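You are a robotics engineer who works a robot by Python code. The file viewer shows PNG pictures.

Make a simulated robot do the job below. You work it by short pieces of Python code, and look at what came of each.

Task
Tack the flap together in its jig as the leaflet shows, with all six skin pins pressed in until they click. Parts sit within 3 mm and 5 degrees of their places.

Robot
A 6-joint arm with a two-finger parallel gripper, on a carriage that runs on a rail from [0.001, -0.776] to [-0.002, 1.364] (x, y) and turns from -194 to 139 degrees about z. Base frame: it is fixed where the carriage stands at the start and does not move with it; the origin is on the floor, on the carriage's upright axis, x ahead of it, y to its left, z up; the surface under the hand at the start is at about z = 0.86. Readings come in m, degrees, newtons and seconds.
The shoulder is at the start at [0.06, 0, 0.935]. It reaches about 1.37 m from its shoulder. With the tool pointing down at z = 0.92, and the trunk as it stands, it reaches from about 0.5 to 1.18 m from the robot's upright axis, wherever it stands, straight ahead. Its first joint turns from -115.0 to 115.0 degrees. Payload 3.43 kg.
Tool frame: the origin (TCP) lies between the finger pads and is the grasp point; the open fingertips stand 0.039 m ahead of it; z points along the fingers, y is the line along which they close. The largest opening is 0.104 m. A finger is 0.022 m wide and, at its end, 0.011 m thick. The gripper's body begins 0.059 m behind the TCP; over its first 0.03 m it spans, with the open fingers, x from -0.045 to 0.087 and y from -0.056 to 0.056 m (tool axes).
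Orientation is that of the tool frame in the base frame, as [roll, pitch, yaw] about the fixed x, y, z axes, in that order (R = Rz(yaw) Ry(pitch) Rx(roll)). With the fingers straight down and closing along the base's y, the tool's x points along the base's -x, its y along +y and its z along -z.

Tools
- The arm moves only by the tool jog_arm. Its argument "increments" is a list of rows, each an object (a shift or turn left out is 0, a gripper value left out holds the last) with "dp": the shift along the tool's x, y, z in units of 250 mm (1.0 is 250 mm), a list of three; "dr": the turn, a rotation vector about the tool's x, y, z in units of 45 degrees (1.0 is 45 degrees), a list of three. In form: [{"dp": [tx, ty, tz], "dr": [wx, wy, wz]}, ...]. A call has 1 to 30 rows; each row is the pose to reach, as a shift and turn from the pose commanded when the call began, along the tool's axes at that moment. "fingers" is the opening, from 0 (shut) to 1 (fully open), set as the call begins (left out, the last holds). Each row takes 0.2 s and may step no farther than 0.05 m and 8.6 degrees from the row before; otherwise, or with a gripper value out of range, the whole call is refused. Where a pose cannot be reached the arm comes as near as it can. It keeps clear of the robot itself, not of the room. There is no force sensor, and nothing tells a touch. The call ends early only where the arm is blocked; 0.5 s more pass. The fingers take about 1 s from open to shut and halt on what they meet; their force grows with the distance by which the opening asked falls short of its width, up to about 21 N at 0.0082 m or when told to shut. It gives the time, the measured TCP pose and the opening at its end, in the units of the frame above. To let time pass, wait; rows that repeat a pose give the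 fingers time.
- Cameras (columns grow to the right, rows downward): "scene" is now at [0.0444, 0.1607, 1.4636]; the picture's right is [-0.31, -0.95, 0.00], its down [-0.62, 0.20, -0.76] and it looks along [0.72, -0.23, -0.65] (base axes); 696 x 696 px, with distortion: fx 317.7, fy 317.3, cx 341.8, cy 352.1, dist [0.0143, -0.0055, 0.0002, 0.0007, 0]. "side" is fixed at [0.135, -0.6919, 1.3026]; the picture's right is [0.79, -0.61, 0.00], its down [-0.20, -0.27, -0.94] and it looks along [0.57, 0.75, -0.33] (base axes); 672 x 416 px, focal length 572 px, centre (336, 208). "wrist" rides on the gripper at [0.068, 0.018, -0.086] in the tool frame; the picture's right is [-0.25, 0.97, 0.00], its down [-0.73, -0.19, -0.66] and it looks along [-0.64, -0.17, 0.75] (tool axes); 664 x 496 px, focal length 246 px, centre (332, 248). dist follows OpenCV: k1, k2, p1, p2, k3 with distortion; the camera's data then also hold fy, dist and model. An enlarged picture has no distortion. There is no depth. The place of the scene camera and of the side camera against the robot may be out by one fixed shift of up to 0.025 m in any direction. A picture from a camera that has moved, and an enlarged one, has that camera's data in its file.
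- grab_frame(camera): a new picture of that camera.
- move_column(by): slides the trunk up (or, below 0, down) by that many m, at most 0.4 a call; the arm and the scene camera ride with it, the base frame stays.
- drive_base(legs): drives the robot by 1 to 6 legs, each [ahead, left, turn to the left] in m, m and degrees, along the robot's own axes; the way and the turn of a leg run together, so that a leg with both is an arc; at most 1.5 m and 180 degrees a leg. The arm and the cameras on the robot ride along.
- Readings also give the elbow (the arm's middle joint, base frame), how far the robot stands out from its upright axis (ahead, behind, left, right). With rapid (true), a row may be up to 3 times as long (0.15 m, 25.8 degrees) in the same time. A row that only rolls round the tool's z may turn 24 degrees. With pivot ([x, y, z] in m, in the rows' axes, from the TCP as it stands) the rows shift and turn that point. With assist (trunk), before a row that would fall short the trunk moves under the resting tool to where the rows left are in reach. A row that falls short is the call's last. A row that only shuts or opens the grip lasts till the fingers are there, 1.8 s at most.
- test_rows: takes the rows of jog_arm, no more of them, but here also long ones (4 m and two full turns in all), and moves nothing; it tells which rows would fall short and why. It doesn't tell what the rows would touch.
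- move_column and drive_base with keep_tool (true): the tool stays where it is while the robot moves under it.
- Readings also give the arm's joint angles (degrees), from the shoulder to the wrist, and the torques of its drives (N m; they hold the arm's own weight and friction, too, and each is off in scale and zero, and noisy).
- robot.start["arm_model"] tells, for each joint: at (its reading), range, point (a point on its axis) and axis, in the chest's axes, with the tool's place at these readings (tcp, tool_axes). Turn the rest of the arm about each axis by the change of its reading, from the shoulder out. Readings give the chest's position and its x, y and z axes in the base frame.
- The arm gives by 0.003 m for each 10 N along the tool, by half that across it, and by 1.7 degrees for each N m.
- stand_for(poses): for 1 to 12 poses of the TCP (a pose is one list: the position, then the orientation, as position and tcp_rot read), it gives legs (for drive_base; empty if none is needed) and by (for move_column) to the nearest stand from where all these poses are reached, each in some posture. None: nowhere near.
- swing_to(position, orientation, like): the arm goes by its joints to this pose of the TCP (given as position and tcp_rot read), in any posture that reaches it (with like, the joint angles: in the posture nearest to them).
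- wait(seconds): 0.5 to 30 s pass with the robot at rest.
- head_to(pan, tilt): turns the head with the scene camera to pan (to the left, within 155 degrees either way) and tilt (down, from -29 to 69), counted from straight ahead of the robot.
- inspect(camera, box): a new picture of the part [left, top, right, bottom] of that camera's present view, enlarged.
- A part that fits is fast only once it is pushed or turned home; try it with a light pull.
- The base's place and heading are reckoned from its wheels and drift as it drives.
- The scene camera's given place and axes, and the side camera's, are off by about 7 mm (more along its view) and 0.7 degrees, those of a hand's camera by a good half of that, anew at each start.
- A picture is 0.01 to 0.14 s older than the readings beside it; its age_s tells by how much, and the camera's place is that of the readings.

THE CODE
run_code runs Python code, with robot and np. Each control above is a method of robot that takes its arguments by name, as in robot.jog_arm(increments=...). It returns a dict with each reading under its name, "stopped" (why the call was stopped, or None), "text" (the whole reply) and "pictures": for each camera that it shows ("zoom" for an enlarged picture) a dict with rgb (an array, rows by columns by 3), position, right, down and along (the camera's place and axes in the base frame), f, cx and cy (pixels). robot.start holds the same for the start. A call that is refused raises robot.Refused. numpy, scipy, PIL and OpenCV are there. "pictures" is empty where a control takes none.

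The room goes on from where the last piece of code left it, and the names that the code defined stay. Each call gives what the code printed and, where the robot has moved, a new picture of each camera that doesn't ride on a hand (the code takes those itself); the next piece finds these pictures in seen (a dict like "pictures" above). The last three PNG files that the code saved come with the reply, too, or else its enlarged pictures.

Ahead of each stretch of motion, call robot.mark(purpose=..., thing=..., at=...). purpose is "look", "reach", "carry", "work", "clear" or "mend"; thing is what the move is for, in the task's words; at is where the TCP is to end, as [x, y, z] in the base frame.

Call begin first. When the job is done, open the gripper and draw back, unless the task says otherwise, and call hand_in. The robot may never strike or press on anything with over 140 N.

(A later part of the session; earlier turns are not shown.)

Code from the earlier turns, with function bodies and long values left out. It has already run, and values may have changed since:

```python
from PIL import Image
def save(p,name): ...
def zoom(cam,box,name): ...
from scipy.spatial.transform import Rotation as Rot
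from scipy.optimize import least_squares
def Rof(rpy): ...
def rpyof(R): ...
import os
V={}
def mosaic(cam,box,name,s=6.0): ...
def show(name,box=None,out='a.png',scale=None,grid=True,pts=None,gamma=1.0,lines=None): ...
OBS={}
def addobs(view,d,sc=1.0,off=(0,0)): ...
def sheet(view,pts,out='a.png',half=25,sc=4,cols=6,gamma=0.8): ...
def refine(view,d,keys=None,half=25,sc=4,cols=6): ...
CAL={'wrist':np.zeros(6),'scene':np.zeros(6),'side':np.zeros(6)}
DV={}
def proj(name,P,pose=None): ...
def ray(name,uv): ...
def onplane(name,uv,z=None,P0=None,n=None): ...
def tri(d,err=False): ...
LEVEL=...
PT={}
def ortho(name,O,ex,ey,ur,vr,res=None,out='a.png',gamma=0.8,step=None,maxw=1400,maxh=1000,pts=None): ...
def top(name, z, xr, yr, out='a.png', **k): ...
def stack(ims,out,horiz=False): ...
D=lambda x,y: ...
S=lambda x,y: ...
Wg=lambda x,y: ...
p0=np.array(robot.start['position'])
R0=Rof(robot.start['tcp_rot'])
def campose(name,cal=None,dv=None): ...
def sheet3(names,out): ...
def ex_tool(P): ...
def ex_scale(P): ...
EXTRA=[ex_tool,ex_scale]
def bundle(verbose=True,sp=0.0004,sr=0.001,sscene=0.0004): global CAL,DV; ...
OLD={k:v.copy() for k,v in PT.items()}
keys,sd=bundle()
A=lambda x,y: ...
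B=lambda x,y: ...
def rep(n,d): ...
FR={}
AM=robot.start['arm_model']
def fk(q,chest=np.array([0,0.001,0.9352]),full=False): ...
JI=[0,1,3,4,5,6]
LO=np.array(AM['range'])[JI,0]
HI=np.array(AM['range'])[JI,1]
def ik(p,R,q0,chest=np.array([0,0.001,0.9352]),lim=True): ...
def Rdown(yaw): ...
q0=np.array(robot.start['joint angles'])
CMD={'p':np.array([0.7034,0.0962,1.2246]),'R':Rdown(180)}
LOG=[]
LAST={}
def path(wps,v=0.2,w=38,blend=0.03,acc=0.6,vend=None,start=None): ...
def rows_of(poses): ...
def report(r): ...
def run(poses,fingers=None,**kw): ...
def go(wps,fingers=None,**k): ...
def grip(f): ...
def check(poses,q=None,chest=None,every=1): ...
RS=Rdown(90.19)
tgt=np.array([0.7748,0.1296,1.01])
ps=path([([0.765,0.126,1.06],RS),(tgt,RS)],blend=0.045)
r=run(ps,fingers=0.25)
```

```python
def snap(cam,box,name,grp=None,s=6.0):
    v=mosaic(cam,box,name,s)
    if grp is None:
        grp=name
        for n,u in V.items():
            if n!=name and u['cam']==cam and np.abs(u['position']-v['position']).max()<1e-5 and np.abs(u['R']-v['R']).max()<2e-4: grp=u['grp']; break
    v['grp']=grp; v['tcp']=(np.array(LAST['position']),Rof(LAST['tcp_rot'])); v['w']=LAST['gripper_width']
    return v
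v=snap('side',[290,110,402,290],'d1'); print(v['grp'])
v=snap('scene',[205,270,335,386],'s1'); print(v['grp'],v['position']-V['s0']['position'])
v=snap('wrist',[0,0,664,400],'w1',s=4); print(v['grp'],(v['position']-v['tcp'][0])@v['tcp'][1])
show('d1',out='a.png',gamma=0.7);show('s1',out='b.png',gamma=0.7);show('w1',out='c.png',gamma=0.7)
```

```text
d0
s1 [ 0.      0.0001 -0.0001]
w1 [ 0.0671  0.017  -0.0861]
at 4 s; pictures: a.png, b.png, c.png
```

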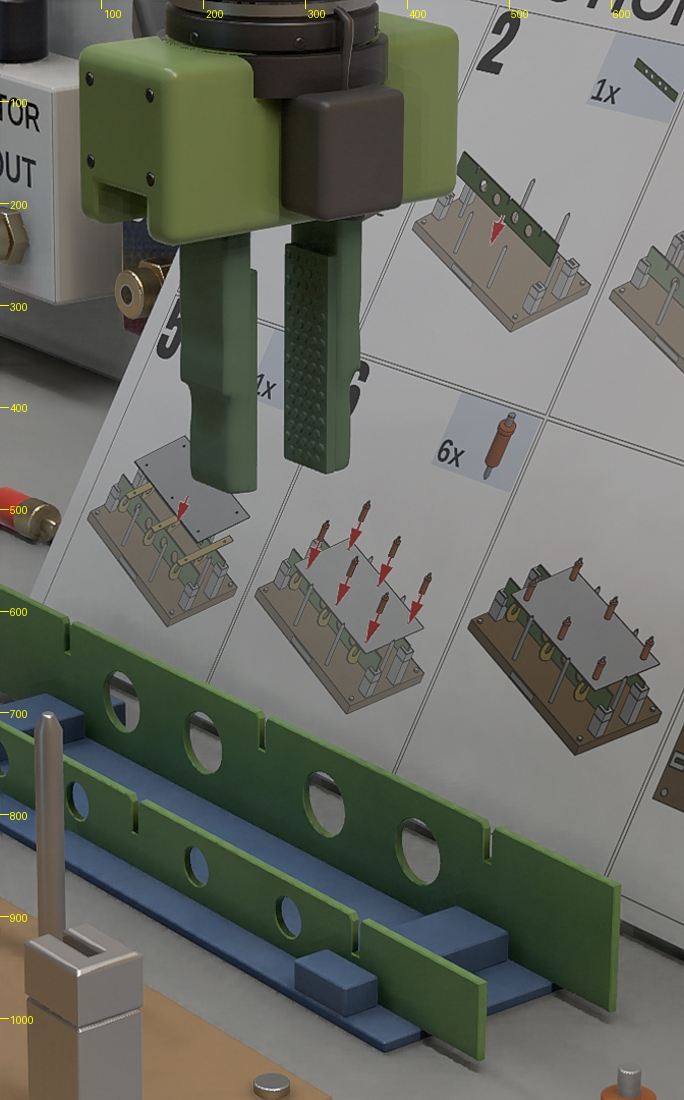

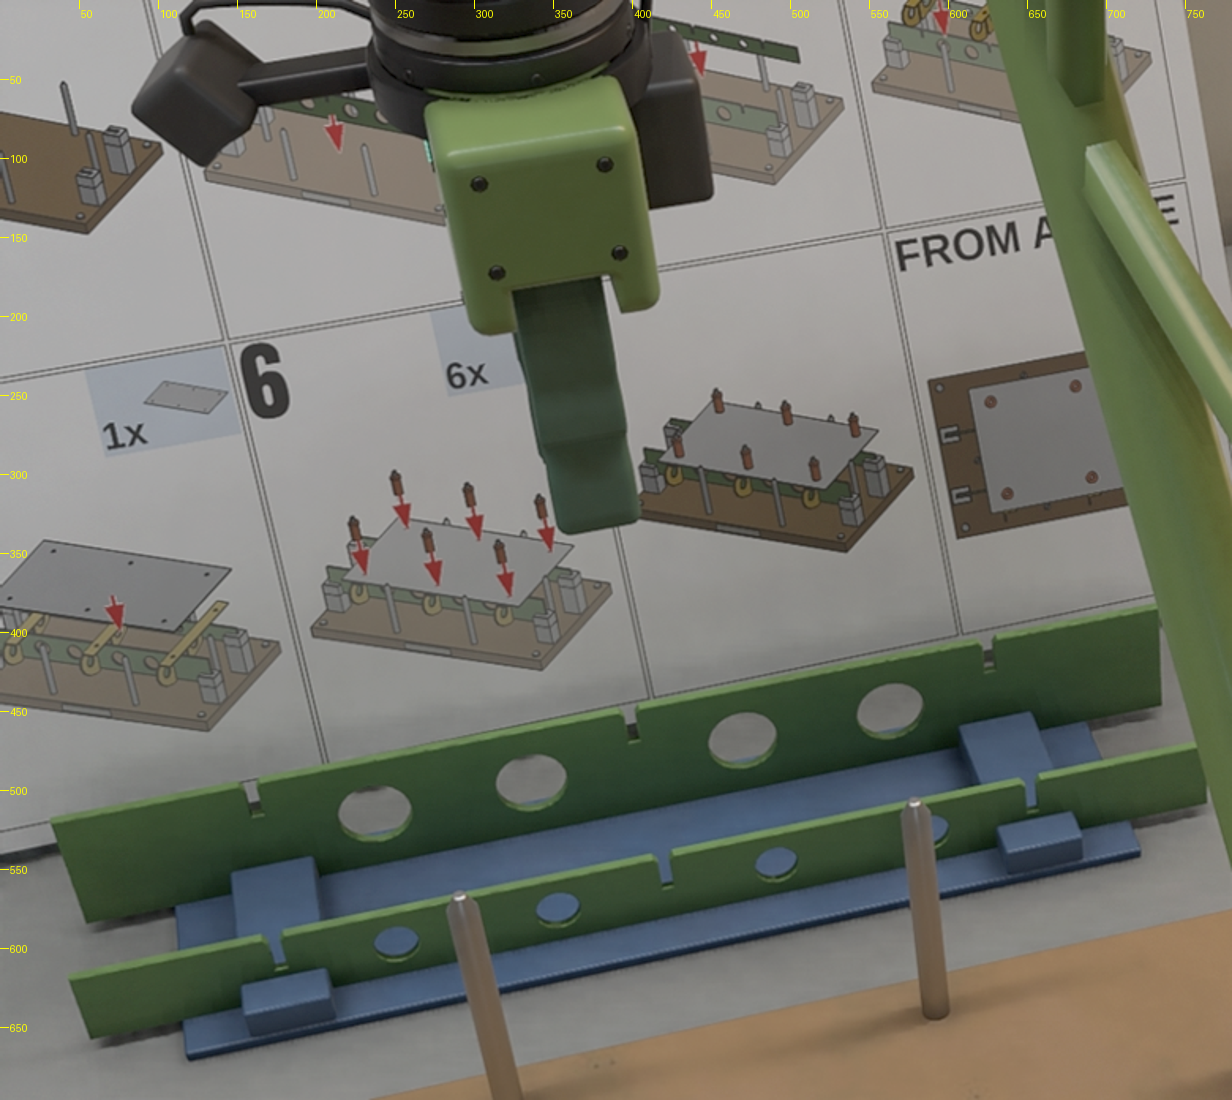

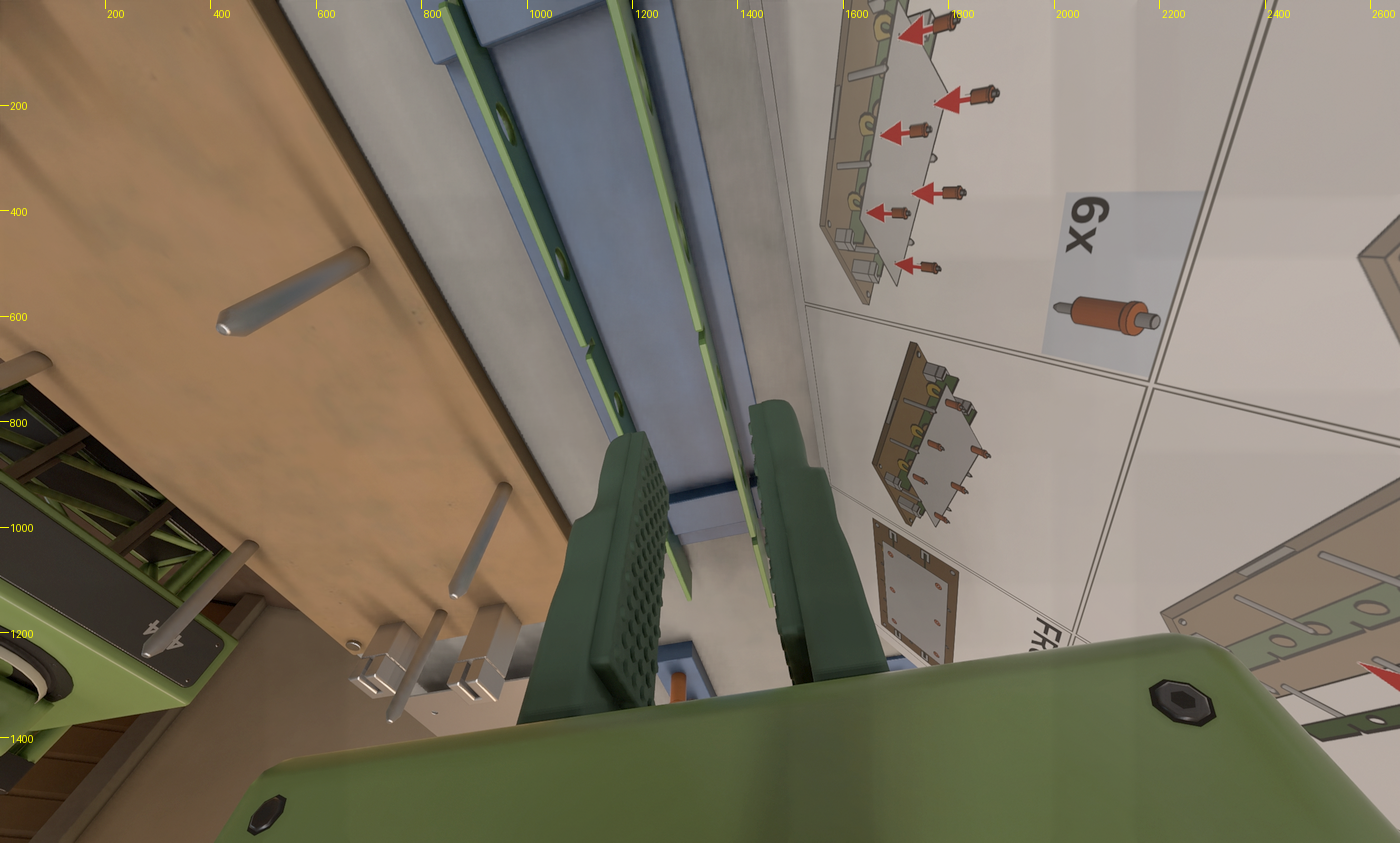

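```python
def predict(view,keys=None,m=12):
    H,W=V[view]['rgb'].shape[:2]; out={}
    p,R=campose(view)
    for k in (keys or PT):
        if k not in PT or (PT[k]-p)@R[:,2]<0.02: continue
        uv=proj(view,PT[k])
        if m<uv[0]<W-m and m<uv[1]<H-m: out[k]=uv
    return out
V['s1']['grp']='s0'
OBS['w1']=predict('w1',['pBL','pBR','pFR','pR','scrFR','hFL','S1R','S2R'])
sheet('w1',OBS['w1'],'a.png',half=20,sc=5)
W1=lambda x,y:(x/0.527,y/0.527); D1=lambda x,y:(x/1.0185,y/1.0185)
pc,Rc=V['w1']['tcp']
for n,uv,ys in [('tL',W1(749,405),1),('tR',W1(644,431),-1)]:
    X=onplane('w1',uv,P0=pc+Rc@[0.0103,0,0],n=Rc[:,0]); print(n,(X-pc)@Rc)
X=onplane('d1',D1(326,473),P0=pc+Rc@[-0.0103,0,0],n=Rc[:,0]); print((X-pc)@Rc)
X=onplane('d1',D1(257,490),P0=pc+Rc@[-0.0103,0,0],n=Rc[:,0]); print((X-pc)@Rc)
```

```text
tL [0.0103 0.0132 0.0236]
tR [ 0.0103 -0.0138  0.0229]
[-0.0103  0.015   0.0253]
[-0.0103 -0.0122  0.0257]
at 4 s; pictures: a.png
```

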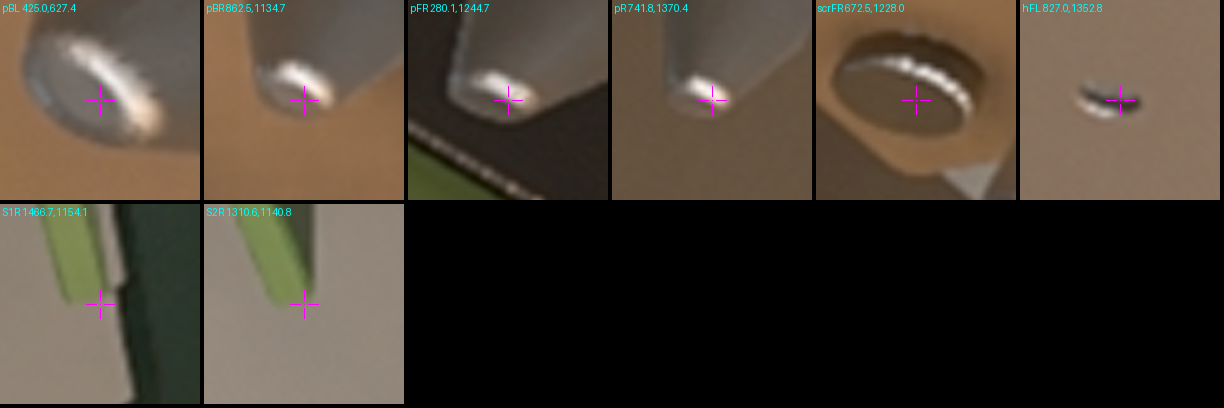

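```python
refine('w1',dict(pBL=(88,92),pBR=(292,90),pFR=(494,97),pR=(700,97),scrFR=(902,98),hFL=(1109,100),S1R=(87,305),S2R=(293,306)),half=20,sc=5)
def addsheet(view,pts,out,**k):
    OBS.setdefault(view,{}); OBS[view].update({a:np.array(b,float) for a,b in pts.items()}); sheet(view,{a:OBS[view][a] for a in pts},out,**k)
# spar notch bottoms / body screws seen now
S1=lambda x,y:(x/1.5805,y/1.5805)
addobs('d1',dict(g1a=D1(89,79),g1b=D1(150,95),g1c=D1(90,161),g1d=D1(150,179)))
addobs('s1',dict(g1a=S1(479,184),g1b=S1(604,164),g1c=S1(496,272),g1d=S1(619,253)))
keys,sd=bundle()
RCT=V['w1']['tcp'][1].T@V['w1']['R']; RCT0=R0.T@V['w0']['R']
print(np.degrees(Rot.from_matrix(RCT.T@RCT0).as_rotvec()))
for k in ['g1a','g1b','g1c','g1d']: print(k,PT[k],(PT[k]-pc)@Rc)
for k in ['S1L','S1R','scrFR','scrBL','pBL']: print(k,PT[k])
p,R=campose('w1'); print('cam in tool (reading)',(p-pc)@Rc); p,R=campose('w0'); print((p-p0)@R0)
```

```text
wrist [-1.0093  0.0886 -6.8613] [ 0.4731 -0.0209  0.0503] sd [0.52 0.63 0.65]
scene [  2.2447 -11.5055  -3.041 ] [ 0.0661  0.0816 -0.1931] sd [2.4  1.23 1.12]
side [  9.523  -13.0806  -1.8886] [-0.1853  0.1331 -0.3022] sd [3.57 1.05 1.12]
w0 rms 0.38 [] [-0.06 -0.07 -0.1 ] [ 0.    0.01 -0.03]
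s0 rms 0.52 [] [ 0.   -0.    0.01] [-0. -0.  0.]
d0 rms 0.35 []  
dg rms 0.96 []  
sg rms 0.41 [] [ 0.   -0.    0.01] [-0. -0.  0.]
wg rms 0.59 [] [-0.06 -0.07 -0.1 ] [ 0.    0.01 -0.03]
w1 rms 0.28 [] [ 0.07 -0.04  0.13] [ 0.01 -0.    0.03]
d1 rms 0.18 []  
s1 rms 0.24 [] [ 0.   -0.    0.01] [-0. -0.  0.]
[-0.0331  0.1487  0.1444]
g1a [0.7198 0.1446 1.1123] [ 0.0135 -0.0565 -0.1033]
g1b [0.7204 0.1147 1.1124] [-0.0164 -0.056  -0.1033]
g1c [0.7198 0.1446 1.0878] [ 0.0137 -0.0564 -0.0789]
g1d [0.7201 0.1146 1.0878] [-0.0164 -0.0563 -0.0788]
S1L [0.774  0.2947 0.9037]
S1R [ 0.7751 -0.0352  0.9037]
scrFR [ 0.4771 -0.0334  0.8784]
scrBL [0.652  0.2913 0.8784]
pBL [0.6488 0.1841 0.9534]
cam in tool (reading) [ 0.0716  0.0173 -0.0915]
[ 0.0733  0.0175 -0.0924]
at 4 s; pictures: none, as the robot has not moved
```

```python
PAIRS=[(p0,R0,V['w0']['position'],V['w0']['R']),(pc,Rc,V['w1']['position'],V['w1']['R'])]
def nominal():
    t=np.mean([(c-p)@R for p,R,c,Q in PAIRS],0); Rm=Rot.from_matrix([R.T@Q for p,R,c,Q in PAIRS]).mean().as_matrix(); return t,Rm
TCT=np.array([0.0679,0.0177,-0.0864]); RCT=nominal()[1]
def tool_of(cp,cR):
    R=cR@RCT.T; return cp-R@TCT,R
def toolv(name):
    g=V[name]['grp']; p,R=tool_of(V[g]['position'],V[g]['R']); d=DV.get(g,np.zeros(6))
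    Rd=Rot.from_rotvec(d[3:]).as_matrix(); c=V[g]['position']
    return c+d[:3]+Rd@(p-c),Rd@R
ACT={}
def report(r):
    LAST.update(r); pr=np.array(r['position']); Rr=Rof(r['tcp_rot'])
    w=robot.grab_frame(camera='wrist')['pictures']['wrist']; LAST['wrist']=w
    cR=np.array([w['right'],w['down'],w['along']]).T; U,_,Vt=np.linalg.svd(cR); cR=U@Vt
    PAIRS.append((pr,Rr,np.array(w['position']),cR))
    p,R=tool_of(np.array(w['position']),cR); ACT['p'],ACT['R']=p,R
    LOG.append((CMD['p'].copy(),CMD['R'].copy(),p,R,r['gripper_width'],r['joint torques'],r['chest position'],r['joint angles']))
    print('t',r['clock'],'stop',r['stopped'],'act',p,'err mm',((p-CMD['p'])*1000).round(1),'rot err',np.degrees(Rot.from_matrix(R@CMD['R'].T).as_rotvec()).round(2),'read-act',((pr-p)*1000).round(1),'w',r['gripper_width'],'\n   q',r['joint angles'],'tq',r['joint torques'],'chest',r['chest position'])
p0,R0=tool_of(V['w0']['position'],V['w0']['R'])
keys,sd=bundle()
pc,Rc=toolv('w1'); print(pc,rpyof(Rc))
for k in ['g1a','g1b','g1c','g1d']: print(k,PT[k],(PT[k]-pc)@Rc)
for k in ['S1L','S1R','scrFR','scrBL','pBL']: print(k,PT[k])
ERR=pc-CMD['p']; print('ERR',ERR)
c=(PT['S1L']+PT['S1R'])/2
tgt=np.array([c[0],c[1],c[2]-0.001])
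robot.mark(purpose='reach',thing='tall front spar',at=tgt.tolist())
go([(tgt-ERR,RS)],v=0.15)
```

```text
wrist [-1.3688  0.5291 -7.5842] [ 0.4672  0.0468 -0.0236] sd [0.53 0.63 0.66]
scene [  3.6322 -12.0745  -3.5921] [ 0.0718 -0.0014 -0.2556] sd [2.42 1.23 1.12]
side [ 11.0374 -13.7558  -2.3848] [-0.1813  0.0401 -0.3404] sd [3.59 1.05 1.12]
w0 rms 0.38 [] [-0.16  0.02 -0.09] [ 0.    0.   -0.03]
s0 rms 0.52 [] [ 0.   -0.    0.01] [-0. -0.  0.]
d0 rms 0.36 []  
dg rms 0.98 []  
sg rms 0.40 [] [ 0.   -0.    0.01] [-0. -0.  0.]
wg rms 0.57 [] [-0.16  0.02 -0.09] [ 0.    0.   -0.03]
w1 rms 0.29 [] [-0.02 -0.14  0.12] [ 0.01 -0.    0.03]
d1 rms 0.18 []  
s1 rms 0.24 [] [ 0.   -0.    0.01] [-0. -0.  0.]
[0.7755 0.1301 1.0088] [-179.9045    0.1516   90.2357]
g1a [0.7194 0.1445 1.1131] [ 0.0144 -0.0562 -0.1042]
g1b [0.7201 0.1146 1.1132] [-0.0155 -0.0557 -0.1043]
g1c [0.7194 0.1446 1.0887] [ 0.0145 -0.0561 -0.0798]
g1d [0.7198 0.1145 1.0887] [-0.0155 -0.0559 -0.0797]
S1L [0.7734 0.2947 0.9045]
S1R [ 0.7752 -0.0352  0.9045]
scrFR [ 0.4771 -0.0339  0.8792]
scrBL [0.6514 0.2911 0.8792]
pBL [0.6484 0.184  0.9542]
ERR [ 0.0007  0.0005 -0.0012]
t 5.4 stop None act [0.7729 0.1296 0.9062] err mm [-0.7  0.3  1.5] rot err [-0.3  -0.02  0.19] read-act [ 1.8 -0.6 -0.5] w 0.0257 
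   q [-10.3, 34.7, 0.0, 111.5, -0.4, 33.8, 100.3] tq [-2.62, -52.97, -3.73, -8.88, 0.03, 0.07, -0.3] chest [-0.0001, 0.0011, 0.9352]
at 5 s; pictures: scene, side
```

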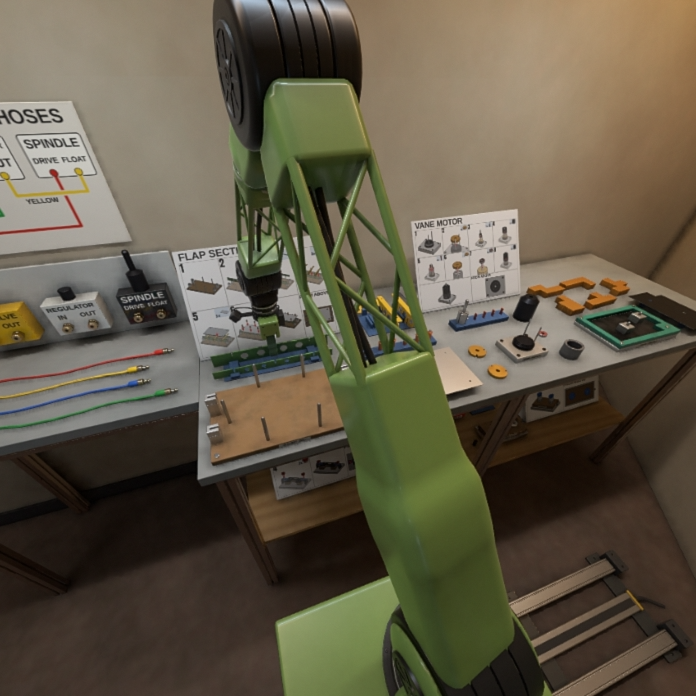

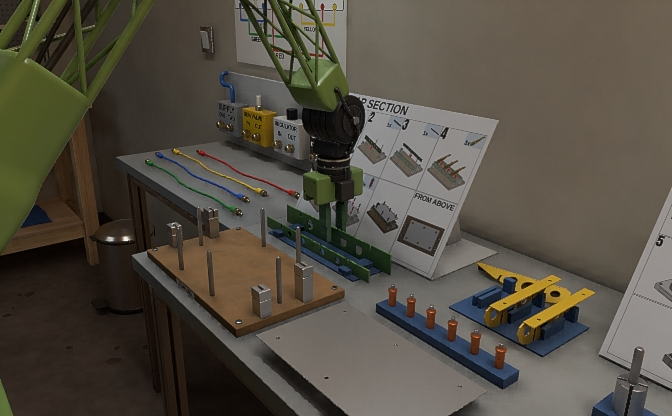

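```python
run([(CMD['p']+[0.001,0,0],RS)]*3,fingers=0)
v=snap('wrist',[200,100,480,380],'w2',s=4)
v=snap('side',[290,170,402,280],'d2')
show('w2',out='a.png',gamma=0.7);show('d2',out='b.png',gamma=0.7)
```

```text
t 6.1 stop None act [0.7748 0.1296 0.9046] err mm [ 0.2  0.3 -0.1] rot err [-0.31 -0.03  0.1 ] read-act [0.6 0.1 1.8] w 0.0028 
   q [-10.3, 34.8, 0.0, 111.3, -0.4, 33.9, 100.3] tq [-2.33, -53.35, -3.83, -9.3, -0.1, -0.18, -0.54] chest [-0.0001, 0.0011, 0.9352]
at 6 s; pictures: scene, side, a.png, b.png
```

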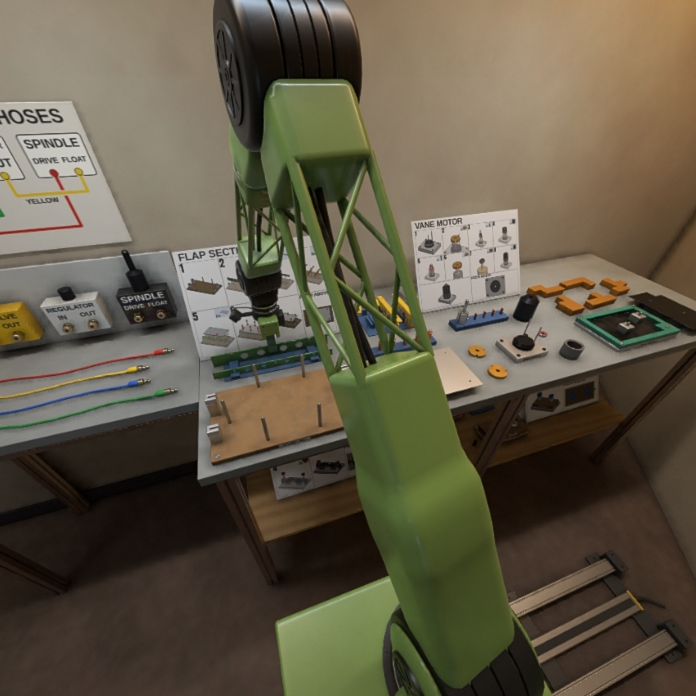

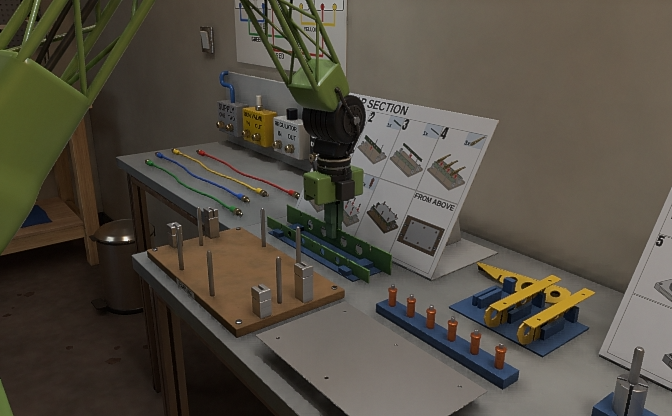

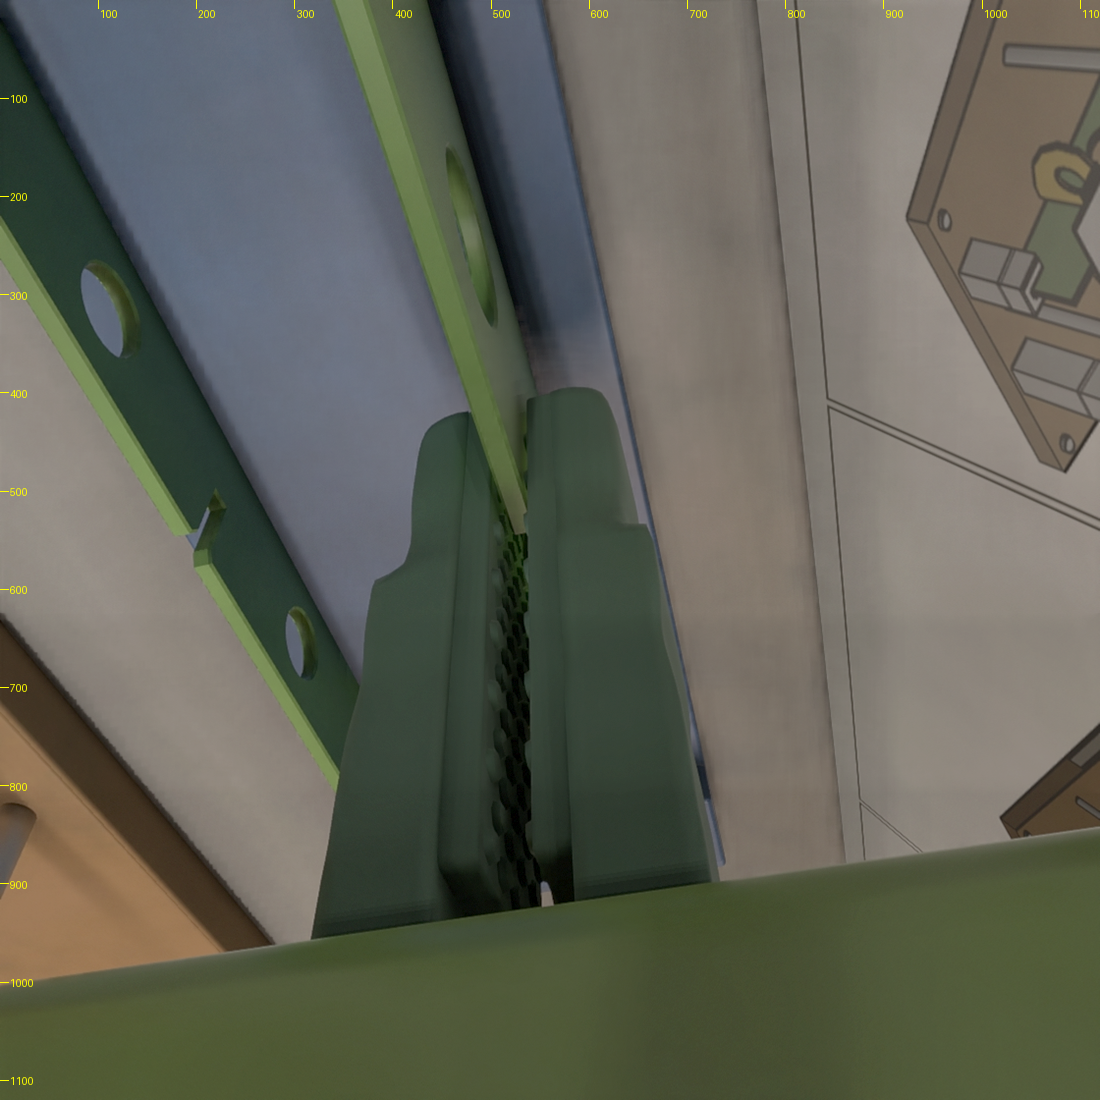

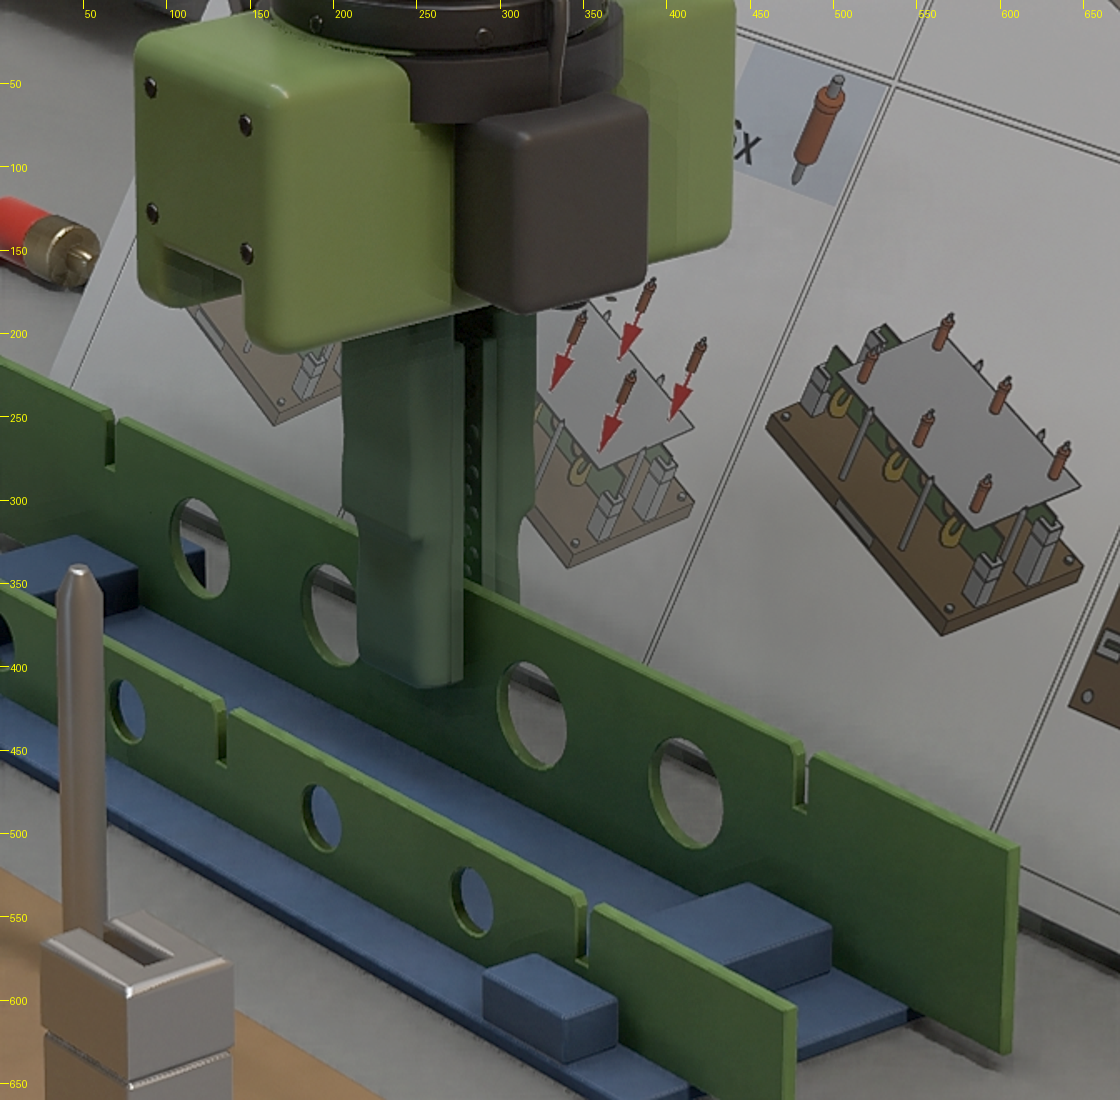

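```python
def jig():
    s=[PT[k] for k in ('scrFL','scrFR','scrBL','scrBR')]; O=np.mean(s,0)
    ey=s[0]-s[1]+s[2]-s[3]; ex=s[2]-s[0]+s[3]-s[1]
    yaw=np.degrees(np.arctan2(-ey[0]*0.8+ex[1]*0.2*1.84,ey[1]))
    return O,Rof([0,0,yaw]),yaw
JO,JR,JYAW=jig(); print(JO,JYAW)
J=lambda x,y,z=0: JO+JR@np.array([x,y,z])
toJ=lambda P:(np.asarray(P)-JO)@JR
for k in ['pFL','pFR','pBL','pBR','pL','pR']: print(k,toJ(PT[k]))
c=(PT['S1L']+PT['S1R'])/2; off=ACT['p']-c; print('tcp - spar top centre',off, 'spar yaw',np.degrees(np.arctan2(-(PT['S1L']-PT['S1R'])[0],(PT['S1L']-PT['S1R'])[1])), rpyof(ACT['R']))
seat=J(-0.0474,0.0001,0.0645)+[0,off[1],off[2]]
tgt=seat+[0,0,0.016+0.007]; print(seat,tgt)
robot.mark(purpose='carry',thing='tall front spar',at=seat.tolist())
a=CMD['p'].copy()
go([([a[0],a[1],1.02],RS),([tgt[0],tgt[1],1.02],RS,0.025),(tgt,RS)],blend=0.035,v=0.2)
```

```text
[0.5642 0.1285 0.8792] 0.31910417200019386
pFL [-0.0815  0.055   0.075 ]
pFR [-0.0817 -0.0631  0.075 ]
pBL [0.0845 0.055  0.075 ]
pBR [ 0.0845 -0.063   0.0751]
pL [-0.0085  0.1316  0.075 ]
pR [-0.0084 -0.1475  0.0749]
tcp - spar top centre [ 0.0005 -0.0001  0.0001] spar yaw 0.3063551761170624 [179.9758   0.3082  90.2901]
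[0.5168 0.1282 0.9438] [0.5168 0.1282 0.9668]
t 9.2 stop None act [0.5163 0.1281 0.9677] err mm [-0.5 -0.1  0.9] rot err [-0.25 -0.03  0.17] read-act [ 0.3  0.7 -0.4] w 0.0028 
   q [-15.8, 16.8, 0.0, 139.1, -0.5, 24.2, 105.9] tq [-3.43, -30.09, -2.16, -5.0, -0.35, -0.03, -0.29] chest [-0.0002, 0.001, 0.9352]
at 9 s; pictures: scene, side
```

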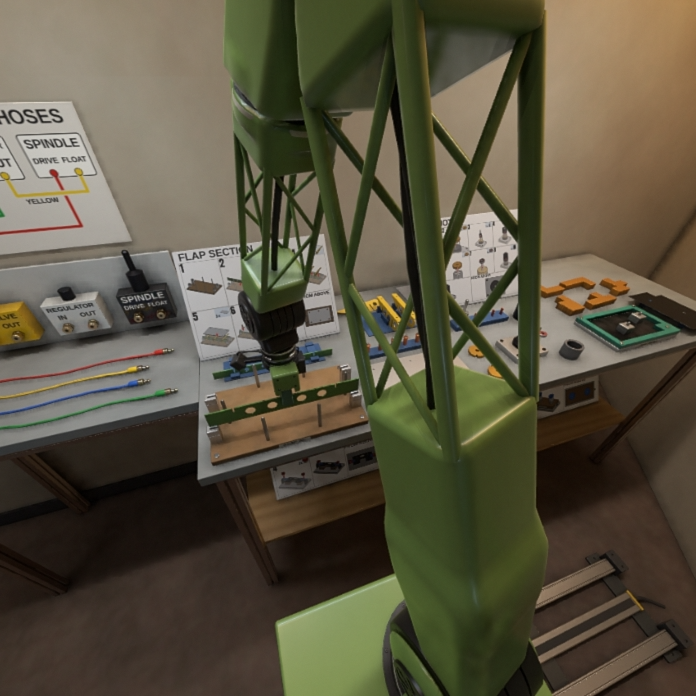

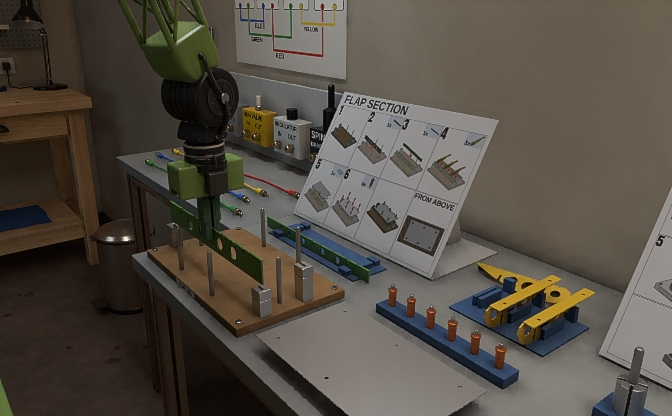

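```python
snap('side',[150,190,290,330],'d3'); snap('scene',[195,365,375,481],'s3',grp='s0')
print(V['s3']['position']-V['s0']['position'])
def sparpts(zb,h,jx):
    return {'TL':J(jx,0.165,zb+h),'TR':J(jx,-0.165,zb+h),'BL':J(jx-0.0015,0.165,zb),'BR':J(jx-0.0015,-0.165,zb)}
sp=sparpts(0.0245+0.024,0.04,-0.0474)
ims=[]
for n in ('s3','d3'):
    pts={k:proj(n,P) for k,P in sp.items()}; pts.update(predict(n,['scrFL','scrFR']))
    OBS[n]=pts; sheet(n,pts,'t.png',half=20,sc=5,gamma=0.6); ims.append(Image.open('t.png').copy())
stack(ims,'a.png')
show('d3',out='b.png',gamma=0.7)
```

```text
[-0.0001 -0.0001  0.    ]
at 9 s; pictures: t.png, a.png, b.png
```

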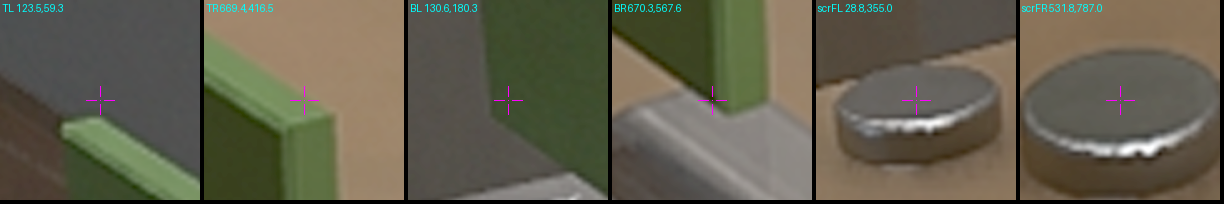

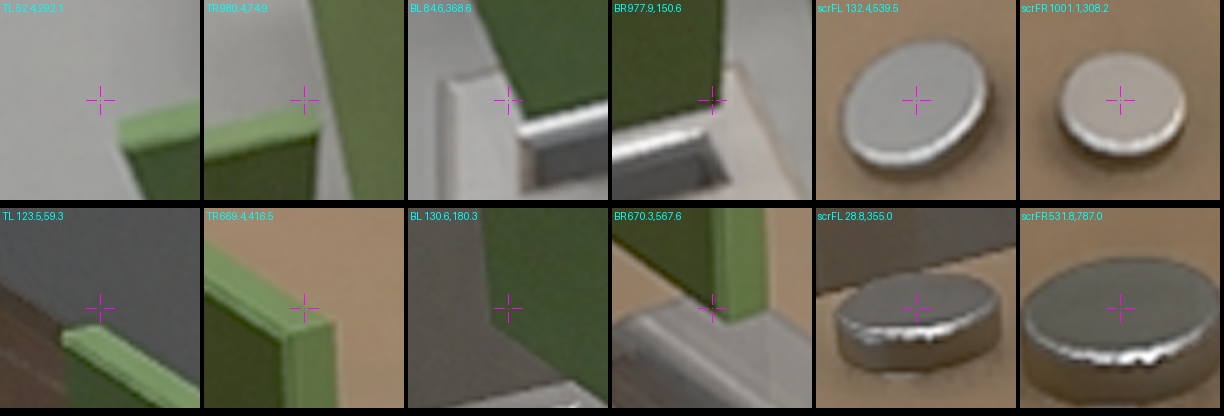

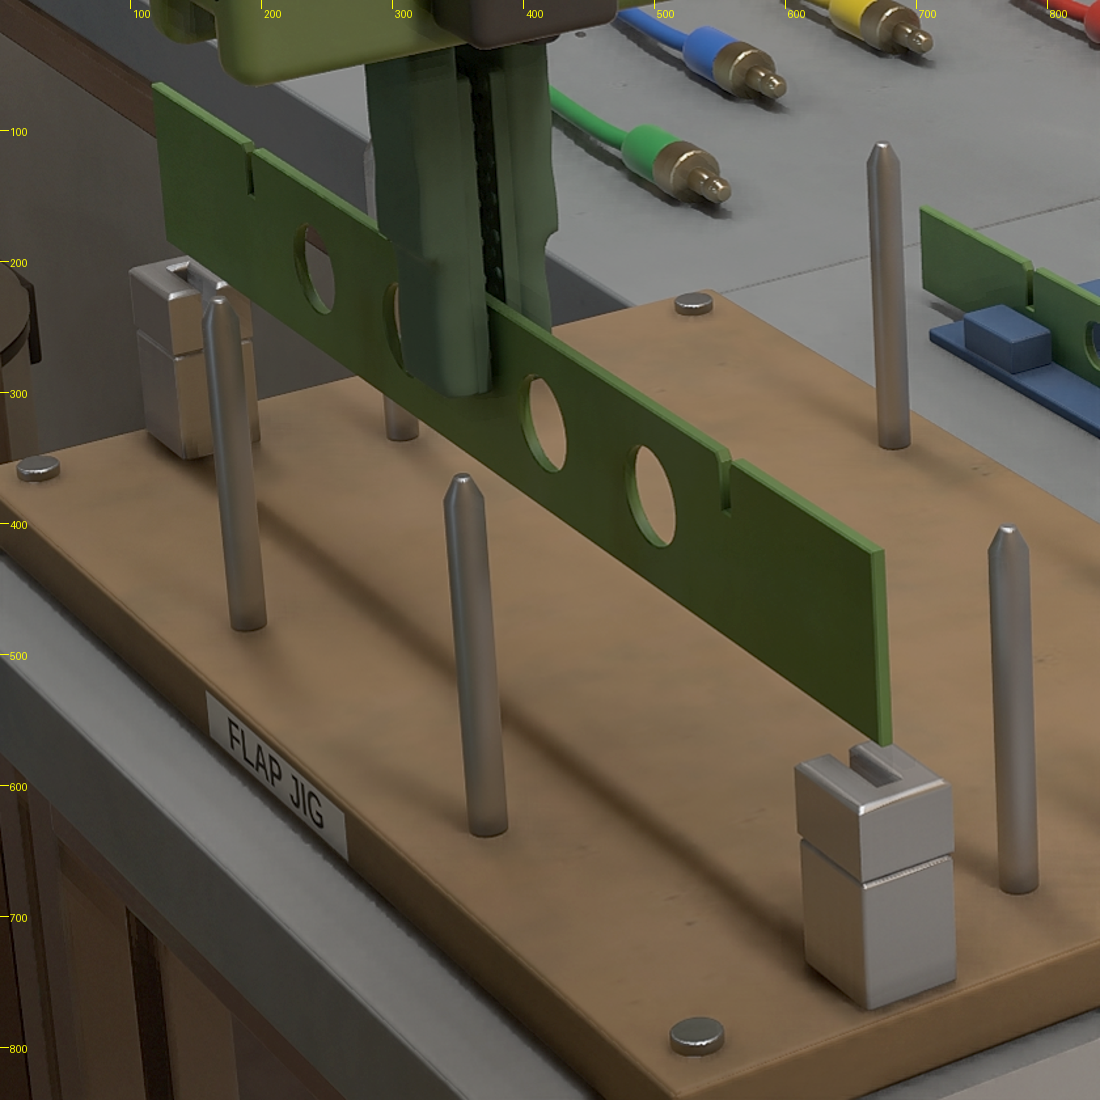

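```python
refine('s3',dict(TL=(118,136),TR=(318,122),BL=(524,123),BR=(721,107),scrFL=(915,101),scrFR=(1122,102)),half=20,sc=5)
refine('d3',dict(TL=(79,121),TR=(309,123),BL=(492,116),BR=(718,115),scrFL=(917,98),scrFR=(1121,100)),half=20,sc=5)
def meas(views,keys,pop=True):
    out={}
    for k in keys:
        X,e=tri({n:OBS[n][k] for n in views if k in OBS[n]},1); out[k]=X; print(k,'J',toJ(X)*1000,np.array(e))
    if pop:
        for n in views:
            for k in keys: OBS[n].pop(k,None)
    return out
m=meas(['s3','d3'],['TL','TR','BL','BR','scrFL','scrFR']); print(toJ(PT['scrFL'])*1000,toJ(PT['scrFR'])*1000)
for k in sp: print(k,((m[k]-sp[k])*1000).round(2))
stack([top('s0',JO[2]+0.0403,(0.50,0.535),(0.272,0.307),out=None,maxw=450,step=.005,pts=[J(-0.0474,0.165)[[1,0]]]),top('s0',JO[2]+0.0403,(0.50,0.535),(-0.05,-0.015),out=None,maxw=450,step=.005,pts=[J(-0.0474,-0.165)[[1,0]]])],'a.png',1)
```

```text
TL J [-49.4651 164.1832  87.4623] [0.38 0.38]
TR J [ -48.0568 -165.8178   87.3014] [0.54 0.54]
BL J [-50.5039 164.1388  47.9028] [0.19 0.19]
BR J [ -49.0941 -165.6651   47.892 ] [0.15 0.15]
scrFL J [-88.0618 161.963   -0.0092] [0.09 0.09]
scrFR J [ -88.1108 -162.0589    0.0216] [0.11 0.11]
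[-88.0885 161.8923  -0.0427] [ -88.0224 -161.9536    0.0332]
TL [-2.06 -0.83 -1.04]
TR [-0.65 -0.82 -1.2 ]
BL [-1.6  -0.87 -0.6 ]
BR [-0.19 -0.67 -0.61]
at 9 s; pictures: a.png
```

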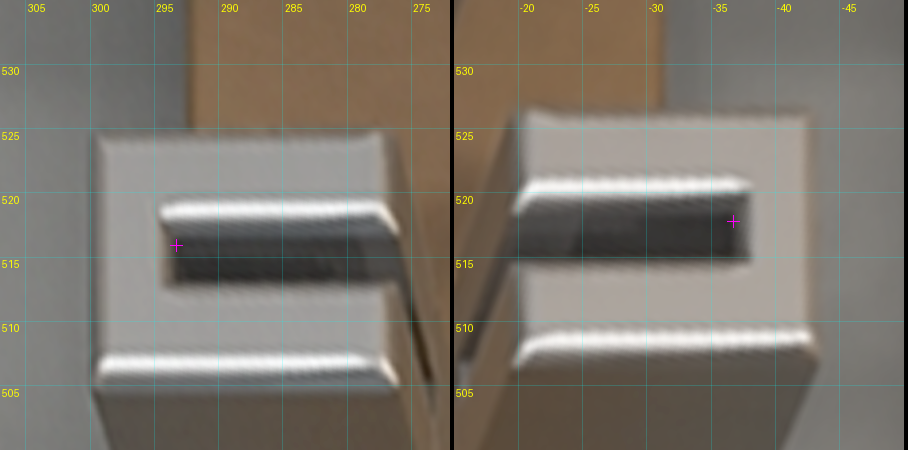

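```python
HELD={}
def hold(pts):
    HELD.clear(); HELD.update({k:(np.asarray(P)-ACT['p'])@ACT['R'] for k,P in pts.items()})
def where():
    o={k:ACT['p']+ACT['R']@q for k,q in HELD.items()}
    print('   '+'  '.join('%s %s'%(k,(toJ(P)*1000).round(1)) for k,P in o.items())); return o
def nudge(d,rot=(0,0,0),pivot=None):
    Rd=Rot.from_rotvec(np.radians(rot)).as_matrix(); p=CMD['p']
    if pivot is not None: p=pivot+Rd@(p-pivot)
    return (p+np.array(d),Rd@CMD['R'])
hold({'L':m['BL']+JR@[0.0013,0,0],'R':m['BR']+JR@[0.0013,0,0]}); where()
go([nudge([0.0011,0.0008,-0.0055],(0,0,-0.25))],v=0.03); where()
```

```text
L [-49.2 164.1  47.9]  R [ -47.8 -165.7   47.9]
t 9.9 stop None act [0.5164 0.1292 0.9616] err mm [-1.5  0.2  0.3] rot err [-0.17 -0.03 -0.06] read-act [ 1.8  1.  -0.5] w 0.0028 
   q [-16.0, 17.4, 0.0, 139.3, -0.5, 23.3, 106.6] tq [-4.45, -32.85, -3.85, -6.31, -0.15, -0.19, -0.5] chest [0.0, 0.0011, 0.9352]
   L [-47.7 165.3  42. ]  R [ -49.1 -164.5   41.6]
at 10 s; pictures: scene, side
```

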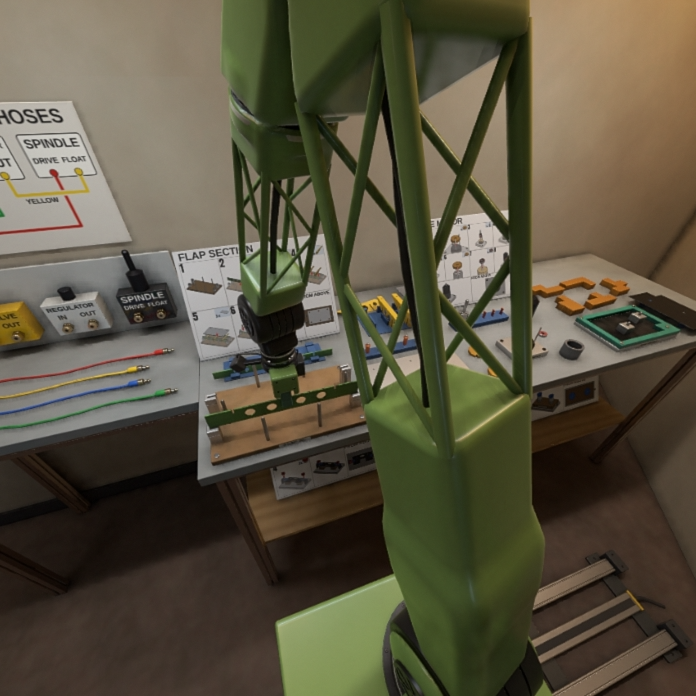

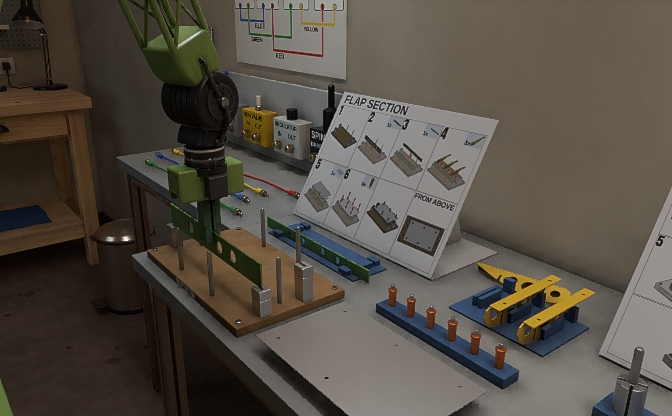

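```python
def jerr(L):
    qc,_=ik(L[0],L[1],L[7],np.array(L[6])); qa,_=ik(L[2],L[3],L[7],np.array(L[6])); return qc,qa
prev=None
for L in LOG[1:]:
    qc,qa=jerr(L); print('cmd',qc[JI].round(2),'d',(qc-prev)[JI].round(2) if prev is not None else '','err',(qa-qc)[JI].round(3),'read-act',(np.array(L[7])-qa)[JI].round(2)); prev=qc
snap('side',[150,190,290,330],'d3'); snap('scene',[195,365,375,481],'s3',grp='s0')
o=where(); ims=[]
for n in ('s3','d3'):
    pts={k:proj(n,P-JR@[0.0013,0,0]) for k,P in o.items()}
    sheet(n,pts,'t.png',half=40,sc=5,gamma=0.6,cols=2); ims.append(Image.open('t.png').copy())
stack(ims,'a.png'); os.remove('t.png')
```

```text
cmd [-10.19  34.72 111.56   0.    33.72 100.  ] d  err [-0.122 -0.123  0.014 -0.54   0.144  0.382] read-act [ 0.01  0.1  -0.07  0.14 -0.07 -0.08]
cmd [-10.17  34.78 111.43   0.    33.8   99.99] d [ 0.01  0.05 -0.13  0.    0.08 -0.01] err [-0.113  0.028 -0.048 -0.552  0.051  0.472] read-act [-0.01 -0.01 -0.08  0.15  0.05 -0.16]
cmd [-15.56  16.85 139.07   0.    24.09 105.37] d [ -5.38 -17.93  27.64  -0.    -9.71   5.38] err [-0.119 -0.109 -0.009 -0.614  0.159  0.504] read-act [-0.13  0.06  0.04  0.11 -0.05  0.02]
cmd [-15.61  17.42 139.27   0.    23.32 105.68] d [-0.05  0.57  0.19 -0.   -0.76  0.3 ] err [-0.147 -0.103  0.13  -0.441 -0.008  0.613] read-act [-0.25  0.09 -0.1  -0.06 -0.02  0.31]
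   L [-47.7 165.3  42. ]  R [ -49.1 -164.5   41.6]
at 10 s; pictures: a.png
```

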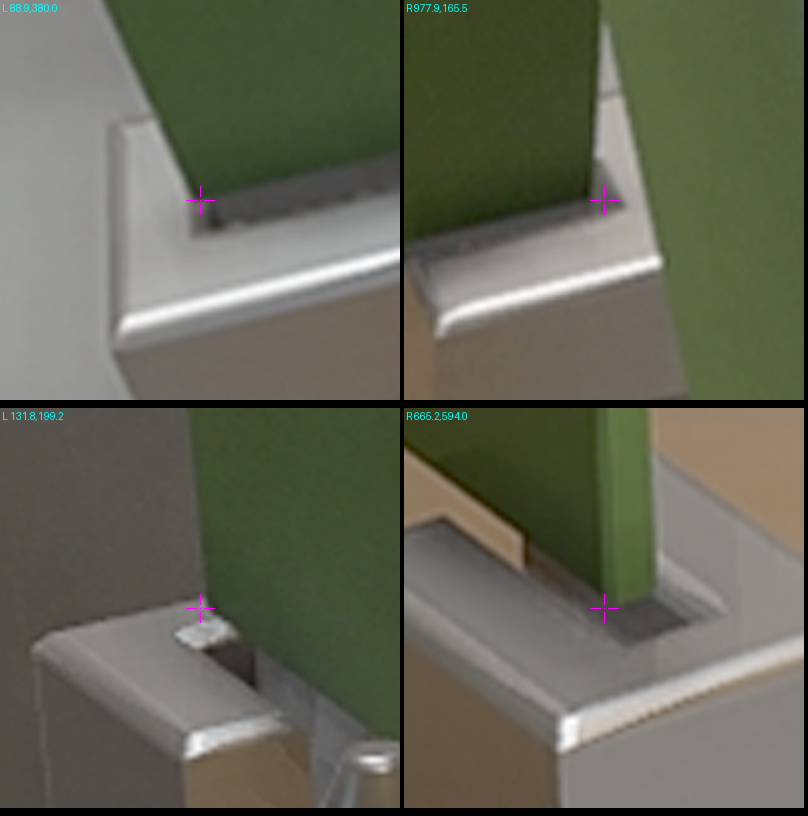

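```python
for n in ('s3','d3'): OBS[n]={k:proj(n,P-JR@[0.0013,0,0]) for k,P in o.items()}
refine('s3',dict(L=(197,197),R=(591,196)),half=40,sc=5,cols=2)
refine('d3',dict(L=(205,191),R=(610,196)),half=40,sc=5,cols=2)
m=meas(['s3','d3'],['L','R'])
w=robot.grab_frame(camera='wrist')['pictures']['wrist']; print(w['position'],LAST['wrist']['position'],w['right'],LAST['wrist']['right'])
```

```text
L J [-48.6981 165.4023  42.3868] [0.19 0.19]
R J [ -49.5336 -163.792    41.2799] [0.09 0.09]
[0.5342 0.1973 1.0478] [0.5342 0.1973 1.0478] [ 0.967  -0.255   0.0019] [ 0.967  -0.255   0.0019]
at 10 s; pictures: none, as the robot has not moved
```

```python
hold({'L':m['L']+JR@[0.0013,0,0],'R':m['R']+JR@[0.0013,0,0]})
a=nudge([0.0005,-0.0005,-0.002],(0,0,0.08)); b=(a[0]+[0,0,-0.0155],a[1])
go([a+(0.001,),b],v=0.02,acc=0.3); where()
snap('side',[150,190,290,330],'d3'); show('d3',out='a.png',gamma=0.7)
```

```text
t 11.4 stop None act [0.518  0.1279 0.9437] err mm [-0.5 -0.6 -0.1] rot err [-0.37  0.15 -0.04] read-act [-0.1  0.4  0.9] w 0.0028 
   q [-15.8, 19.0, 0.0, 140.1, -0.6, 21.1, 106.3] tq [-1.17, -32.58, -3.11, -9.11, 0.17, -0.96, -0.37] chest [-0.0002, 0.0012, 0.9352]
   L [-46.3 164.   23.9]  R [ -46.5 -165.2   23.9]
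at 11 s; pictures: scene, side, a.png
```

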